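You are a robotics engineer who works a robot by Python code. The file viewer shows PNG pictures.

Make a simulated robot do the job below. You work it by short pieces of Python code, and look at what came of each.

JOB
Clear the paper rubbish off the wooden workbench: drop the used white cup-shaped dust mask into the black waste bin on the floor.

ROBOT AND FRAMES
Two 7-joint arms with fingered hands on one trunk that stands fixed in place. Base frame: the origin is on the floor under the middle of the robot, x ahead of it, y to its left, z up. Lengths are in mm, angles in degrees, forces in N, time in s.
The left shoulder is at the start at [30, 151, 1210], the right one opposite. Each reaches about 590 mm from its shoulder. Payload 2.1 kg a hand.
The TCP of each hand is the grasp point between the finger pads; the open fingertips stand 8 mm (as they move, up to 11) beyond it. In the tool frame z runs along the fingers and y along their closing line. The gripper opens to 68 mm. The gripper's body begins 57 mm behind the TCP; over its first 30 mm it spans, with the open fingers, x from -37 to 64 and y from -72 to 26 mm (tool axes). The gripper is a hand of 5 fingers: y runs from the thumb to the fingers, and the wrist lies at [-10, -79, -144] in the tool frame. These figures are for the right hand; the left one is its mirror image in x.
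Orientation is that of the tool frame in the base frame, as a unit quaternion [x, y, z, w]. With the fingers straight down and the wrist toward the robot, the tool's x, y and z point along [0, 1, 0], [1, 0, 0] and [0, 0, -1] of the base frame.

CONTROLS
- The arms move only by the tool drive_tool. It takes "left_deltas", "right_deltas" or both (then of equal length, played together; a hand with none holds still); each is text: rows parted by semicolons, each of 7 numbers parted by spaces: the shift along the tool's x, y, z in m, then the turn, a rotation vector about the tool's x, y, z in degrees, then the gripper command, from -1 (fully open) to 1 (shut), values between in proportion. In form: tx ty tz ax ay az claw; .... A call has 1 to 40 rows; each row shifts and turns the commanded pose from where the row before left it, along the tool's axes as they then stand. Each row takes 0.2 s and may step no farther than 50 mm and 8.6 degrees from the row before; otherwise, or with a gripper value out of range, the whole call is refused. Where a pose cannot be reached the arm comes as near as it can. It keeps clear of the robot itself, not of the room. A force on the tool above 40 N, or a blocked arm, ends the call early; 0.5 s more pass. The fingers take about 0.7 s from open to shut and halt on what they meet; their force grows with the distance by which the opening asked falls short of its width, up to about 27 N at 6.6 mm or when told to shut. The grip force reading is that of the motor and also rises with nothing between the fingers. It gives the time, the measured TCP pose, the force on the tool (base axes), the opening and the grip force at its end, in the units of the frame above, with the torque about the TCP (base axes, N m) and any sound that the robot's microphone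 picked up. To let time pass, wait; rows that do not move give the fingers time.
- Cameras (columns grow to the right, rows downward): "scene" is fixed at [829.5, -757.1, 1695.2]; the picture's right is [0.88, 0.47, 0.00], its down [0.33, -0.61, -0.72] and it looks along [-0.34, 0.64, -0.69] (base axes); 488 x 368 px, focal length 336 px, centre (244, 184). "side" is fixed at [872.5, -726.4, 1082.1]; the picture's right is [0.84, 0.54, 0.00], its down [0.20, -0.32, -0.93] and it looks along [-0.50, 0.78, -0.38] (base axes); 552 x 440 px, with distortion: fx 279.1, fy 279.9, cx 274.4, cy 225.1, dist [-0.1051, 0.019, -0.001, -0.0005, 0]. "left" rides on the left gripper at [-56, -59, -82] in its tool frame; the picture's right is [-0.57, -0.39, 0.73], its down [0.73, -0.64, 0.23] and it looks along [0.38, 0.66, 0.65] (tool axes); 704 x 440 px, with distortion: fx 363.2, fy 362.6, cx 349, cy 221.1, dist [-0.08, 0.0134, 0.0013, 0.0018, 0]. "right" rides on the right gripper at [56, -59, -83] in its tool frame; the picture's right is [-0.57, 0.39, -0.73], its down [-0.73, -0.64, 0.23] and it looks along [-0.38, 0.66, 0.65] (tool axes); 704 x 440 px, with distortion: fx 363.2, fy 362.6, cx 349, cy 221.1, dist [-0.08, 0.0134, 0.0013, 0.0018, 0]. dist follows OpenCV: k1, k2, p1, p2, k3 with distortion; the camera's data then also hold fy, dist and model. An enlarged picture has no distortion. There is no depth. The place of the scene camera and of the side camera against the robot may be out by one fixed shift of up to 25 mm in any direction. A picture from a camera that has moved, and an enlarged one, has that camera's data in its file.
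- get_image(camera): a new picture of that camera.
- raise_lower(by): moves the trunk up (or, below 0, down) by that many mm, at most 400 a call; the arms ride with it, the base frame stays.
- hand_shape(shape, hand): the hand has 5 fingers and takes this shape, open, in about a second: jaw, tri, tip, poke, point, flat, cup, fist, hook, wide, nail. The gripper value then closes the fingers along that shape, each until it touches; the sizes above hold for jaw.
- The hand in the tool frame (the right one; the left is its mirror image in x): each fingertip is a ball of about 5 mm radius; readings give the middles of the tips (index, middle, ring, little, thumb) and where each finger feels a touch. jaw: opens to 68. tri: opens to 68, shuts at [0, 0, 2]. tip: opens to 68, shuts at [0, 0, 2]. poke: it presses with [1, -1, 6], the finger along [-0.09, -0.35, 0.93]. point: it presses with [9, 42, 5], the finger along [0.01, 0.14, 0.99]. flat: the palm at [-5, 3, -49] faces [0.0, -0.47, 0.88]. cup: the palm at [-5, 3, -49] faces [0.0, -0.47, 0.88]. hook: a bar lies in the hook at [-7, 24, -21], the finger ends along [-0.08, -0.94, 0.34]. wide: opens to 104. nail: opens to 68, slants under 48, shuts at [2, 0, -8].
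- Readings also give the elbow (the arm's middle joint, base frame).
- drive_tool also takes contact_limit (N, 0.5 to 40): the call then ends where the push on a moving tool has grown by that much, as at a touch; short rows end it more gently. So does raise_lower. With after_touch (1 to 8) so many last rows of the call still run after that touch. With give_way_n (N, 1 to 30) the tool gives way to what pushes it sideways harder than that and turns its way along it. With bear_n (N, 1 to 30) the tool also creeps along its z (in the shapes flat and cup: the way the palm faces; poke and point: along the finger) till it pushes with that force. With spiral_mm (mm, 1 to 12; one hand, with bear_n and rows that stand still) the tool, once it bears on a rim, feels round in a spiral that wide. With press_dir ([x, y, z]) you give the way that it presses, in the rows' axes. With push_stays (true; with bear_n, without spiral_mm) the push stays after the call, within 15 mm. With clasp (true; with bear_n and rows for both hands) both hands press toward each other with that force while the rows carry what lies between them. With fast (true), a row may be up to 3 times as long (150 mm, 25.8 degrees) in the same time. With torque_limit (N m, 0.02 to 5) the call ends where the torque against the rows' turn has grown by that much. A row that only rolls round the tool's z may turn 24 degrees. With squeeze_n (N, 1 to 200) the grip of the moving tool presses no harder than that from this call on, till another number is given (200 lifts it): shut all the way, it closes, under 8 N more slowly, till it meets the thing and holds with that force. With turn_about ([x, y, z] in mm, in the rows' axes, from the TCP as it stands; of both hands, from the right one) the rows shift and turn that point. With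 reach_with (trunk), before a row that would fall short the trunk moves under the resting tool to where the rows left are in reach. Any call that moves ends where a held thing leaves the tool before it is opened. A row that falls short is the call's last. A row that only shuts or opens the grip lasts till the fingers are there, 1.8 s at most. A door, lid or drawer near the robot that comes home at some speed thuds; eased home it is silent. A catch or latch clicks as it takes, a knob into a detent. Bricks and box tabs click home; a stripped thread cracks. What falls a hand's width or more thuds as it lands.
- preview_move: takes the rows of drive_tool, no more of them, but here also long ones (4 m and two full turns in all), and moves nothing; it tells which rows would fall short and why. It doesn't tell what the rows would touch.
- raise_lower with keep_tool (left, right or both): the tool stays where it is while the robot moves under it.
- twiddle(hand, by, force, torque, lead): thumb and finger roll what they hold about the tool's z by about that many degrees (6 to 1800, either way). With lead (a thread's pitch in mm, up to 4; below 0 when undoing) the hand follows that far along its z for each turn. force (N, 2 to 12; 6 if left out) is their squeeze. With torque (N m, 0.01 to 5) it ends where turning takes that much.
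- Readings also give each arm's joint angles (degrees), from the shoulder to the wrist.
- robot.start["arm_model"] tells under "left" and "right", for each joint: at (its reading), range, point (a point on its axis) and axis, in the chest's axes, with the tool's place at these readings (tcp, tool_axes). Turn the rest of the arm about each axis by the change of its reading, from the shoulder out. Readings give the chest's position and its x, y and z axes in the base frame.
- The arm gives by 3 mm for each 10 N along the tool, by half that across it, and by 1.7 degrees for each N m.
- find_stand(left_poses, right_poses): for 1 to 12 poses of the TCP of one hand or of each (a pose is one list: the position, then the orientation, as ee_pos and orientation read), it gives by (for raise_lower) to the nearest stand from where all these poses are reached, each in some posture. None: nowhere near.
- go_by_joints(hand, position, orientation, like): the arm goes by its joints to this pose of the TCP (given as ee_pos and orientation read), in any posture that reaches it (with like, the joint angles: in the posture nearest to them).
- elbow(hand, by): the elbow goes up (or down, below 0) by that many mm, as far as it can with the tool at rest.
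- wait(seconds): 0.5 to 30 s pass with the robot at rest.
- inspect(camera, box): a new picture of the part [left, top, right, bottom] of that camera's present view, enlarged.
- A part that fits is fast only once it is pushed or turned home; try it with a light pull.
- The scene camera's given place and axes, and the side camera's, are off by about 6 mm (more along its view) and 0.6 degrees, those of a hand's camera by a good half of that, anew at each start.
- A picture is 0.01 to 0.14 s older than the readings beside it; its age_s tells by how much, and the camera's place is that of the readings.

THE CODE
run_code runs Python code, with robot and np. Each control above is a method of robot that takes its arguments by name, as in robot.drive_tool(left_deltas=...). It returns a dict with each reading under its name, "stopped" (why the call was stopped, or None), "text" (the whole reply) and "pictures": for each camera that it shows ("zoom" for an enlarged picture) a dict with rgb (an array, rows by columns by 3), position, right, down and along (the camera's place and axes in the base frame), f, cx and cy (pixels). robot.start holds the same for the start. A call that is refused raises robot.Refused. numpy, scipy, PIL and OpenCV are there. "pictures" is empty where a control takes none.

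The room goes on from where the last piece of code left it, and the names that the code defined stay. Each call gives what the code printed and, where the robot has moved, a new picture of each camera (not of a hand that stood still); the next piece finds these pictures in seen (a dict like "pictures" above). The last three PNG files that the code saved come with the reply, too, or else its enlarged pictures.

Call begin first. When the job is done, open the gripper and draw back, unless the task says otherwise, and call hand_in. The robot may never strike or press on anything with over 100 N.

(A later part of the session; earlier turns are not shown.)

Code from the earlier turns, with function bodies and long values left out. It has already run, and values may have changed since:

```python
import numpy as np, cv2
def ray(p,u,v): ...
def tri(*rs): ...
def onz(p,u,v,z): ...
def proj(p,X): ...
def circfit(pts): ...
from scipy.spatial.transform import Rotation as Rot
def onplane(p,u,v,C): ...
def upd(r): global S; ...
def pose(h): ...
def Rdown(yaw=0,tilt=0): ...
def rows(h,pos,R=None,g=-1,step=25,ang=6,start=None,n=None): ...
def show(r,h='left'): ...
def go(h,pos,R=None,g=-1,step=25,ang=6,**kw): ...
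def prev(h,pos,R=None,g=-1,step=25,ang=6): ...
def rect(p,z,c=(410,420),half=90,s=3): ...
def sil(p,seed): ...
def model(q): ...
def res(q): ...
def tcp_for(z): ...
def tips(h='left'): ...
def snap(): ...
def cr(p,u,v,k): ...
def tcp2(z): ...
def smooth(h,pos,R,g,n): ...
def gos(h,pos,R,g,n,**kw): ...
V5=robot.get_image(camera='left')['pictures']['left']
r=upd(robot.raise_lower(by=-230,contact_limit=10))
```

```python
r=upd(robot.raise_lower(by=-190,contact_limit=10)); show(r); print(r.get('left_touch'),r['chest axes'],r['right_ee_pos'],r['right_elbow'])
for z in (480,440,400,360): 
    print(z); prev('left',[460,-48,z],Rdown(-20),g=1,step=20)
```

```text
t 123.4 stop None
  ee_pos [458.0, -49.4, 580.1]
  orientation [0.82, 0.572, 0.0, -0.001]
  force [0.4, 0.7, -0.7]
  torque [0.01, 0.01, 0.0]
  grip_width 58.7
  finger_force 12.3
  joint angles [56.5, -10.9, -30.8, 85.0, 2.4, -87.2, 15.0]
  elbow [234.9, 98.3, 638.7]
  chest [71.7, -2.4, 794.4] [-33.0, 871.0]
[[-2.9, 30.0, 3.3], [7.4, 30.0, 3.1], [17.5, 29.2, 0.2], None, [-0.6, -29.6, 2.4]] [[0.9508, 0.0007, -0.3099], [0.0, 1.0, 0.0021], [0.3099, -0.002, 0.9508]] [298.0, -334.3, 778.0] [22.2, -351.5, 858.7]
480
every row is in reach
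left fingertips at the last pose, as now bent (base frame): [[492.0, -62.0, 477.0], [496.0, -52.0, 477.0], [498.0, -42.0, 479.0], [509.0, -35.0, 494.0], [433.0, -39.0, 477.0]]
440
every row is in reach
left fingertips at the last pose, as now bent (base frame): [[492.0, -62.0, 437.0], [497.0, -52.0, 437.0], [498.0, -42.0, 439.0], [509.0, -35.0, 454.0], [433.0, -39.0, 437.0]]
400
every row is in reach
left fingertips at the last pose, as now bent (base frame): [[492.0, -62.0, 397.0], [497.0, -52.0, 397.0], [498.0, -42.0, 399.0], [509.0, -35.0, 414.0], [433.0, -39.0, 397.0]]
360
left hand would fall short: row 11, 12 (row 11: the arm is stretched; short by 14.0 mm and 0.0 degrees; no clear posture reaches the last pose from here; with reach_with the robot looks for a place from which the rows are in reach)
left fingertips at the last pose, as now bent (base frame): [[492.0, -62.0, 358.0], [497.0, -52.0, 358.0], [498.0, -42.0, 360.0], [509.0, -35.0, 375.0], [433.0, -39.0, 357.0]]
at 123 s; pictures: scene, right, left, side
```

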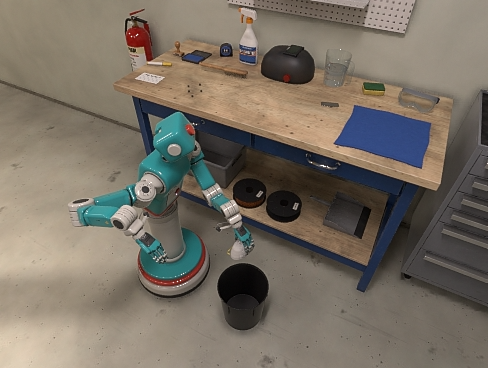

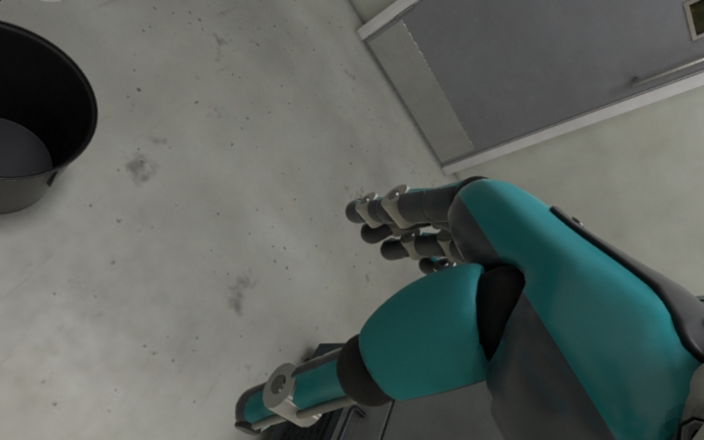

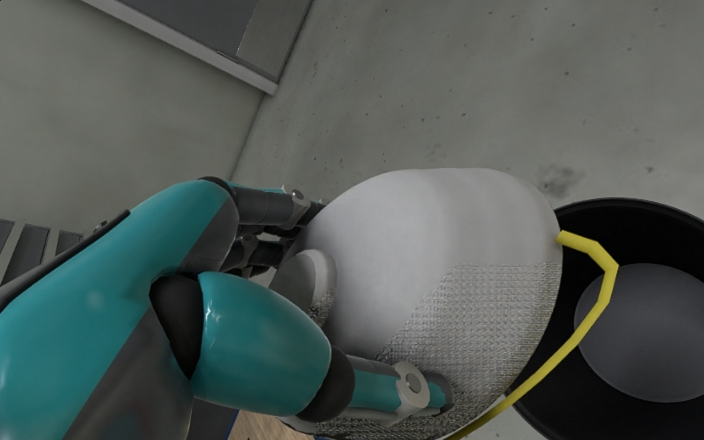

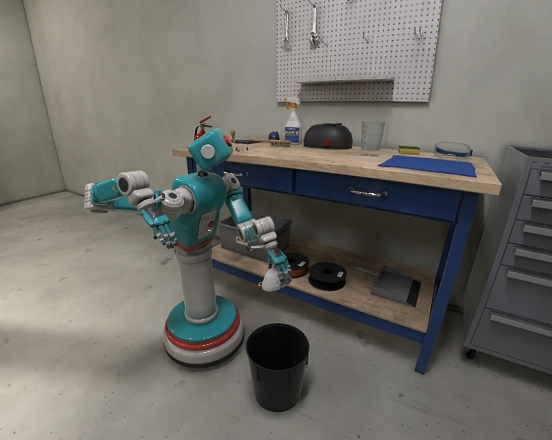

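```python
V6=robot.get_image(camera='left')['pictures']['left']
for z in (260,275,290): print(z,circfit([onz(V6,u,v,z) for u,v in [(615,198),(565,206),(660,204),(700,219),(513,408),(528,432)]]))
r=gos('left',[463,-47,400],Rdown(-20),1,16)
a=robot.inspect(camera='side',box=[205,270,355,420])
b=robot.inspect(camera='scene',box=[180,225,310,335])
```

```text
260 (array([462.8, -43.2, 124.6]), 1.7)
275 (array([459.9, -44.7, 120. ]), 1.6)
290 (array([457. , -46.1, 115.3]), 1.5)
t 127.7 stop None
  ee_pos [466.1, -47.6, 400.4]
  orientation [0.82, 0.573, -0.001, 0.002]
  force [0.4, 0.0, -1.0]
  torque [0.0, 0.03, 0.02]
  grip_width 58.7
  finger_force 12.3
  joint angles [65.4, -10.1, -73.9, 26.7, 24.1, -29.9, 38.8]
  elbow [247.8, 84.7, 651.9]
  chest [73.0, -1.9, 793.2] [-33.0, 871.0]
  touch [[-3.4, 31.4, 2.7], [8.2, 30.8, 3.0], [17.3, 29.3, 1.7], None, [0.2, -28.8, 3.0]]
at 128 s; pictures: scene, left, side, 167_zoom.png, 168_zoom.png
```

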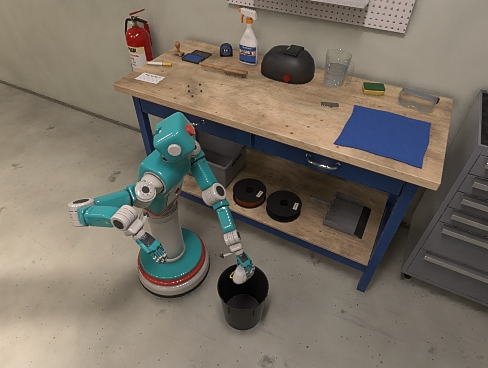

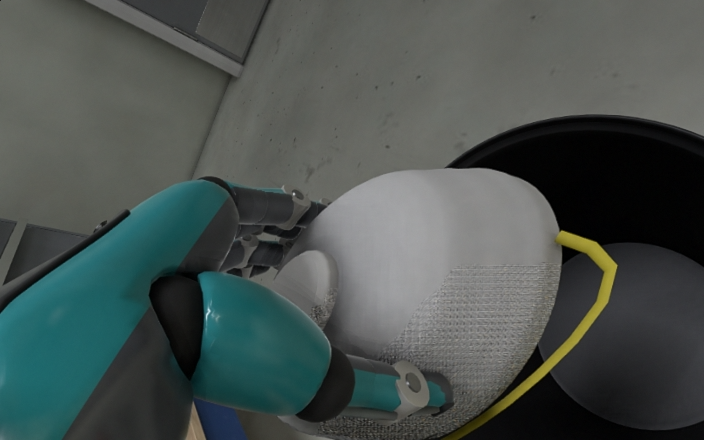

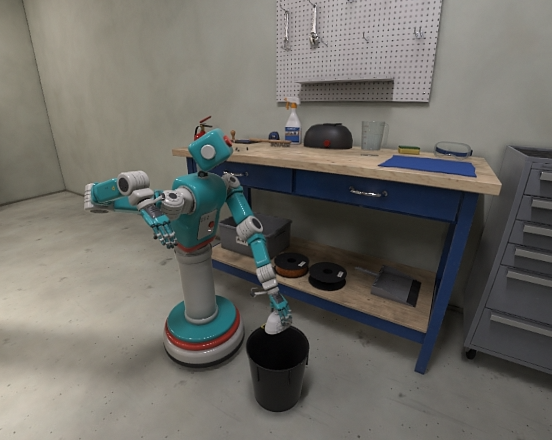

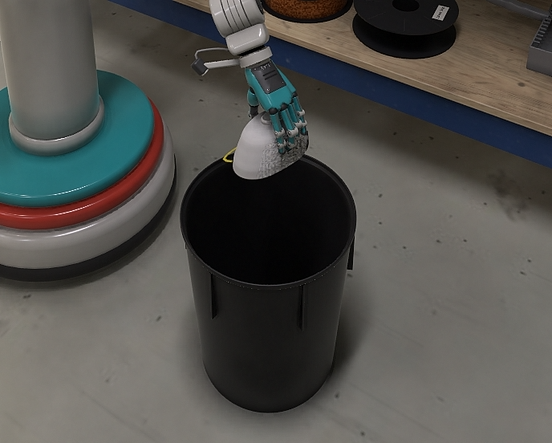

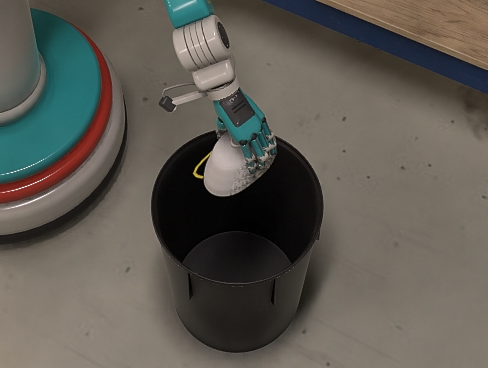

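```python
r=upd(robot.drive_tool(left_deltas=';'.join(['0 0 0 0 0 0 -1']*4))); print(r['text'])
r=upd(robot.wait(seconds=2)); print(r['left_grip_width'],r.get('left_touch'))
b=robot.inspect(camera='scene',box=[180,225,310,335])
```

```text
time_s: 129.6
left_ee_pos: [465.9, -47.4, 400.3]
left_orientation: [0.819, 0.574, 0.0, 0.001]
left_force: [-0.2, -0.6, -0.2]
left_mean force: [-0.06, -0.08, -0.06]
left_torque: [-0.03, 0.01, 0.0]
left_grip_width: 103.2
left_finger_force: 0.0
left_shape: wide
left_fingertips: [[-3.6, 56.9, -11.0], [6.6, 57.0, -8.9], [17.8, 56.9, -11.9], [30.3, 50.8, -24.3], [0.4, -56.1, -10.2]]
left_joint angles: [65.3, -10.1, -73.8, 26.7, 24.0, -30.0, 38.8]
left_elbow: [244.9, 90.6, 652.4]
right_ee_pos: [298.1, -334.4, 777.8]
right_orientation: [0.706, 0.708, 0.002, 0.0]
right_force: [0.5, 0.3, -1.2]
right_mean force: [-0.09, 0.0, -0.06]
right_torque: [0.0, -0.01, -0.01]
right_grip_width: 68.1
right_finger_force: 0.0
right_shape: jaw
right_fingertips: [[3.9, 38.3, 1.7], [-7.2, 38.7, 2.3], [-18.1, 39.3, 0.4], [-27.8, 36.7, -13.4], [-0.2, -39.2, 0.9]]
right_joint angles: [75.5, 117.9, -33.2, 116.2, 110.2, -70.0, 9.7]
right_elbow: [22.4, -349.8, 853.4]
left joints allow a turn about the tool's z of: [0.0, -10.0]
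trunk travel left (down, up): [-33.0, 871.0]
chest position: [73.0, -1.9, 793.2]
chest axes: [[0.9505, 0.0007, -0.3107], [0.0, 1.0, 0.0021], [0.3107, -0.002, 0.9505]]
heard: thud
103.2 None
at 132 s; pictures: scene, left, side, 172_zoom.png
```

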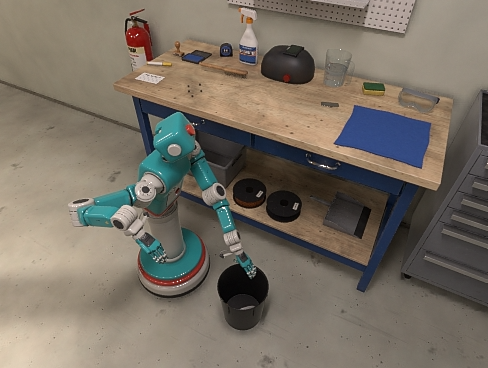

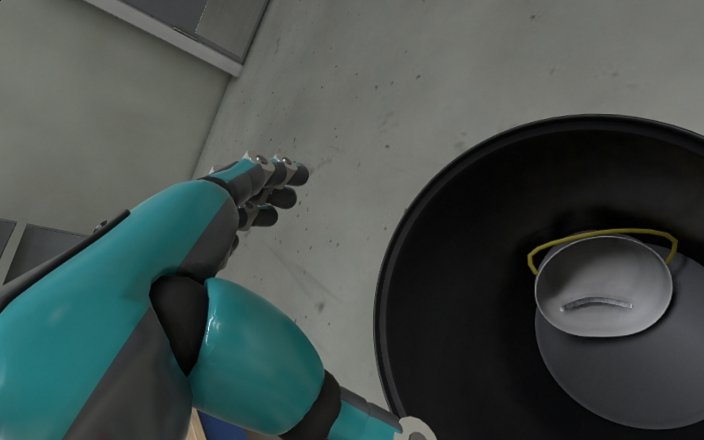

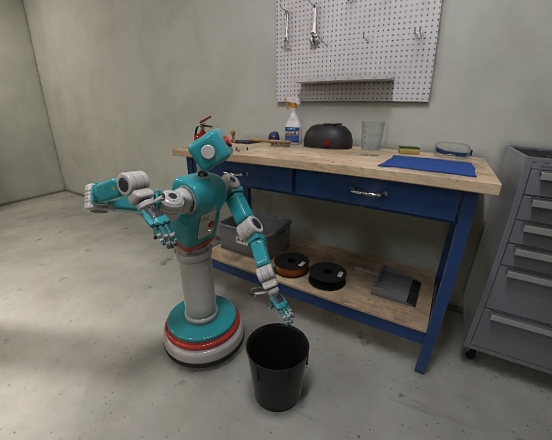

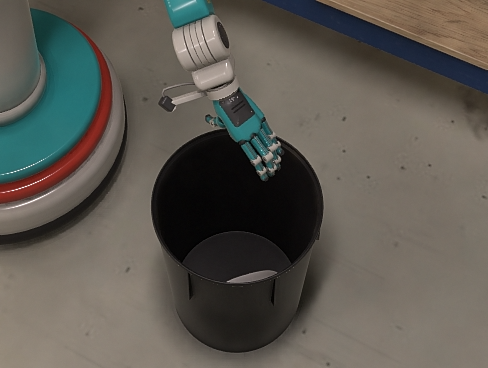

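```python
c=robot.inspect(camera='scene',box=[110,30,250,120])
r=gos('left',[460,-49,580],Rdown(-20),-1,12)
r=upd(robot.raise_lower(by=210,contact_limit=10)); show(r)
r=upd(robot.raise_lower(by=210,contact_limit=10)); show(r); print(r['right_ee_pos'])
d=robot.inspect(camera='left',box=[540,230,704,430])
e=robot.inspect(camera='scene',box=[130,0,480,230])
```

```text
t 135.1 stop None
  ee_pos [460.4, -49.2, 580.7]
  orientation [0.819, 0.574, 0.0, 0.001]
  force [-0.3, 0.5, -0.5]
  torque [-0.02, 0.0, 0.04]
  grip_width 103.2
  finger_force 0.0
  joint angles [82.8, 10.5, -72.4, 85.1, 36.0, -74.5, 50.1]
  elbow [292.6, 168.0, 703.9]
  chest [71.8, -0.8, 794.6] [-33.0, 871.0]
  touch None
t 148.7 stop None
  ee_pos [459.1, -49.8, 789.2]
  orientation [0.819, 0.573, 0.0, 0.001]
  force [0.7, -0.3, -0.6]
  torque [-0.01, 0.01, 0.01]
  grip_width 103.2
  finger_force 0.1
  joint angles [64.0, -1.4, -49.4, 68.1, 23.3, -74.3, 28.2]
  elbow [241.9, 128.1, 895.0]
  chest [35.2, -2.2, 1004.1] [-243.0, 661.0]
t 162.3 stop None
  ee_pos [460.2, -49.8, 998.7]
  orientation [0.819, 0.574, 0.001, 0.002]
  force [-0.2, 0.1, 0.0]
  torque [-0.01, -0.01, -0.01]
  grip_width 103.2
  finger_force 0.0
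  joint angles [57.8, -10.5, -33.9, 55.2, 13.1, -70.6, 15.6]
  elbow [215.0, 97.8, 1108.7]
  chest [14.3, -2.7, 1212.2] [-453.0, 451.0]
[300.2, -332.6, 1198.2]
at 162 s; pictures: scene, right, left, side, 174_zoom.png, 178_zoom.png, 179_zoom.png
```

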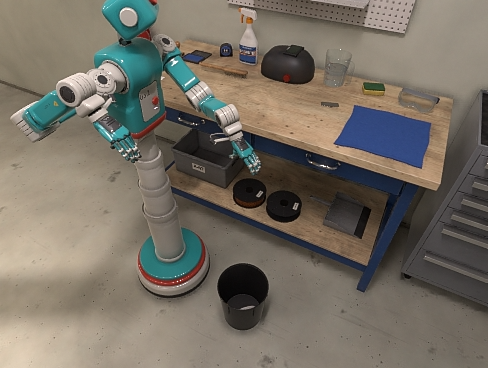

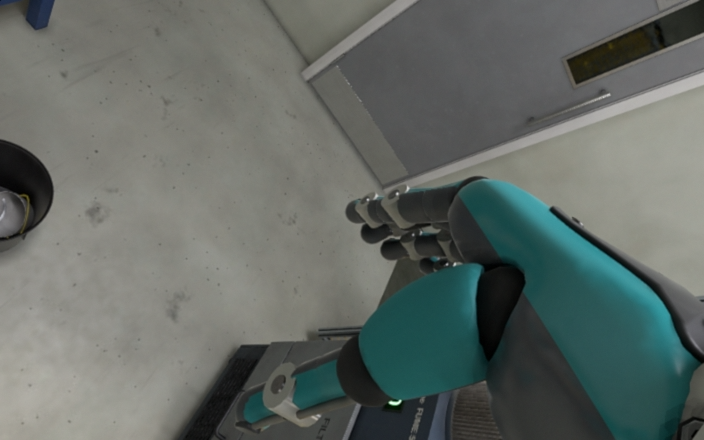

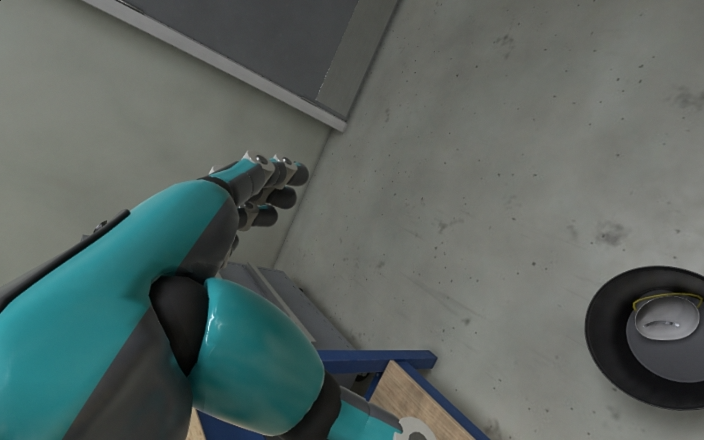

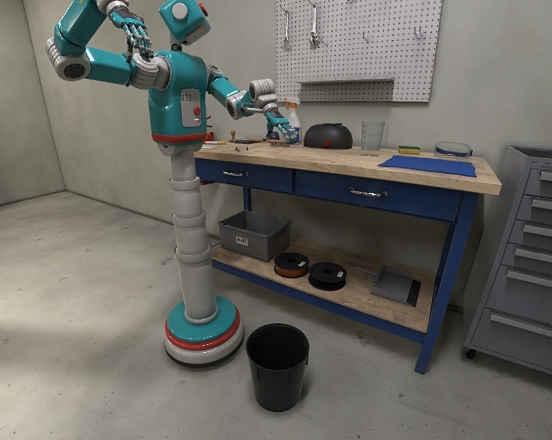

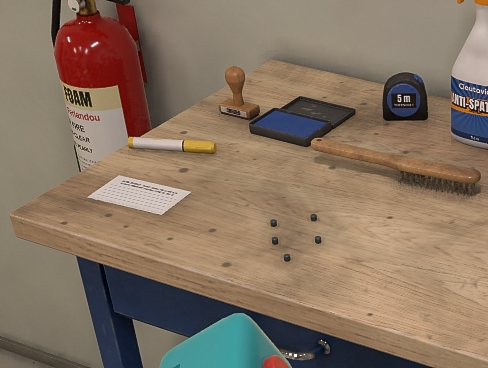

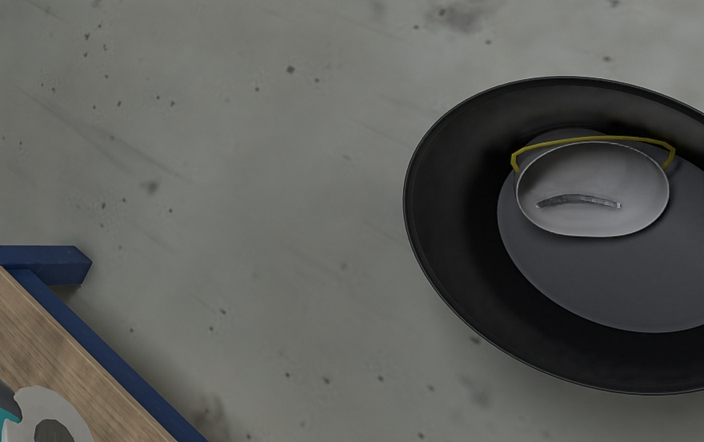

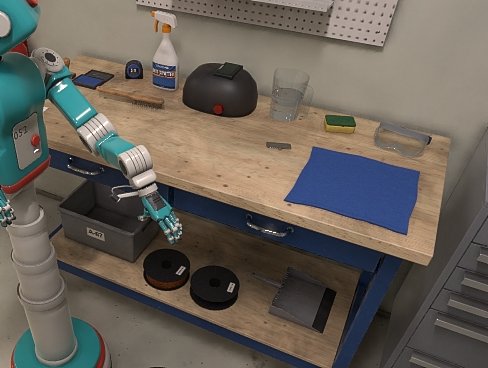

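Request:
hand_in()

```text
Handed in.
```

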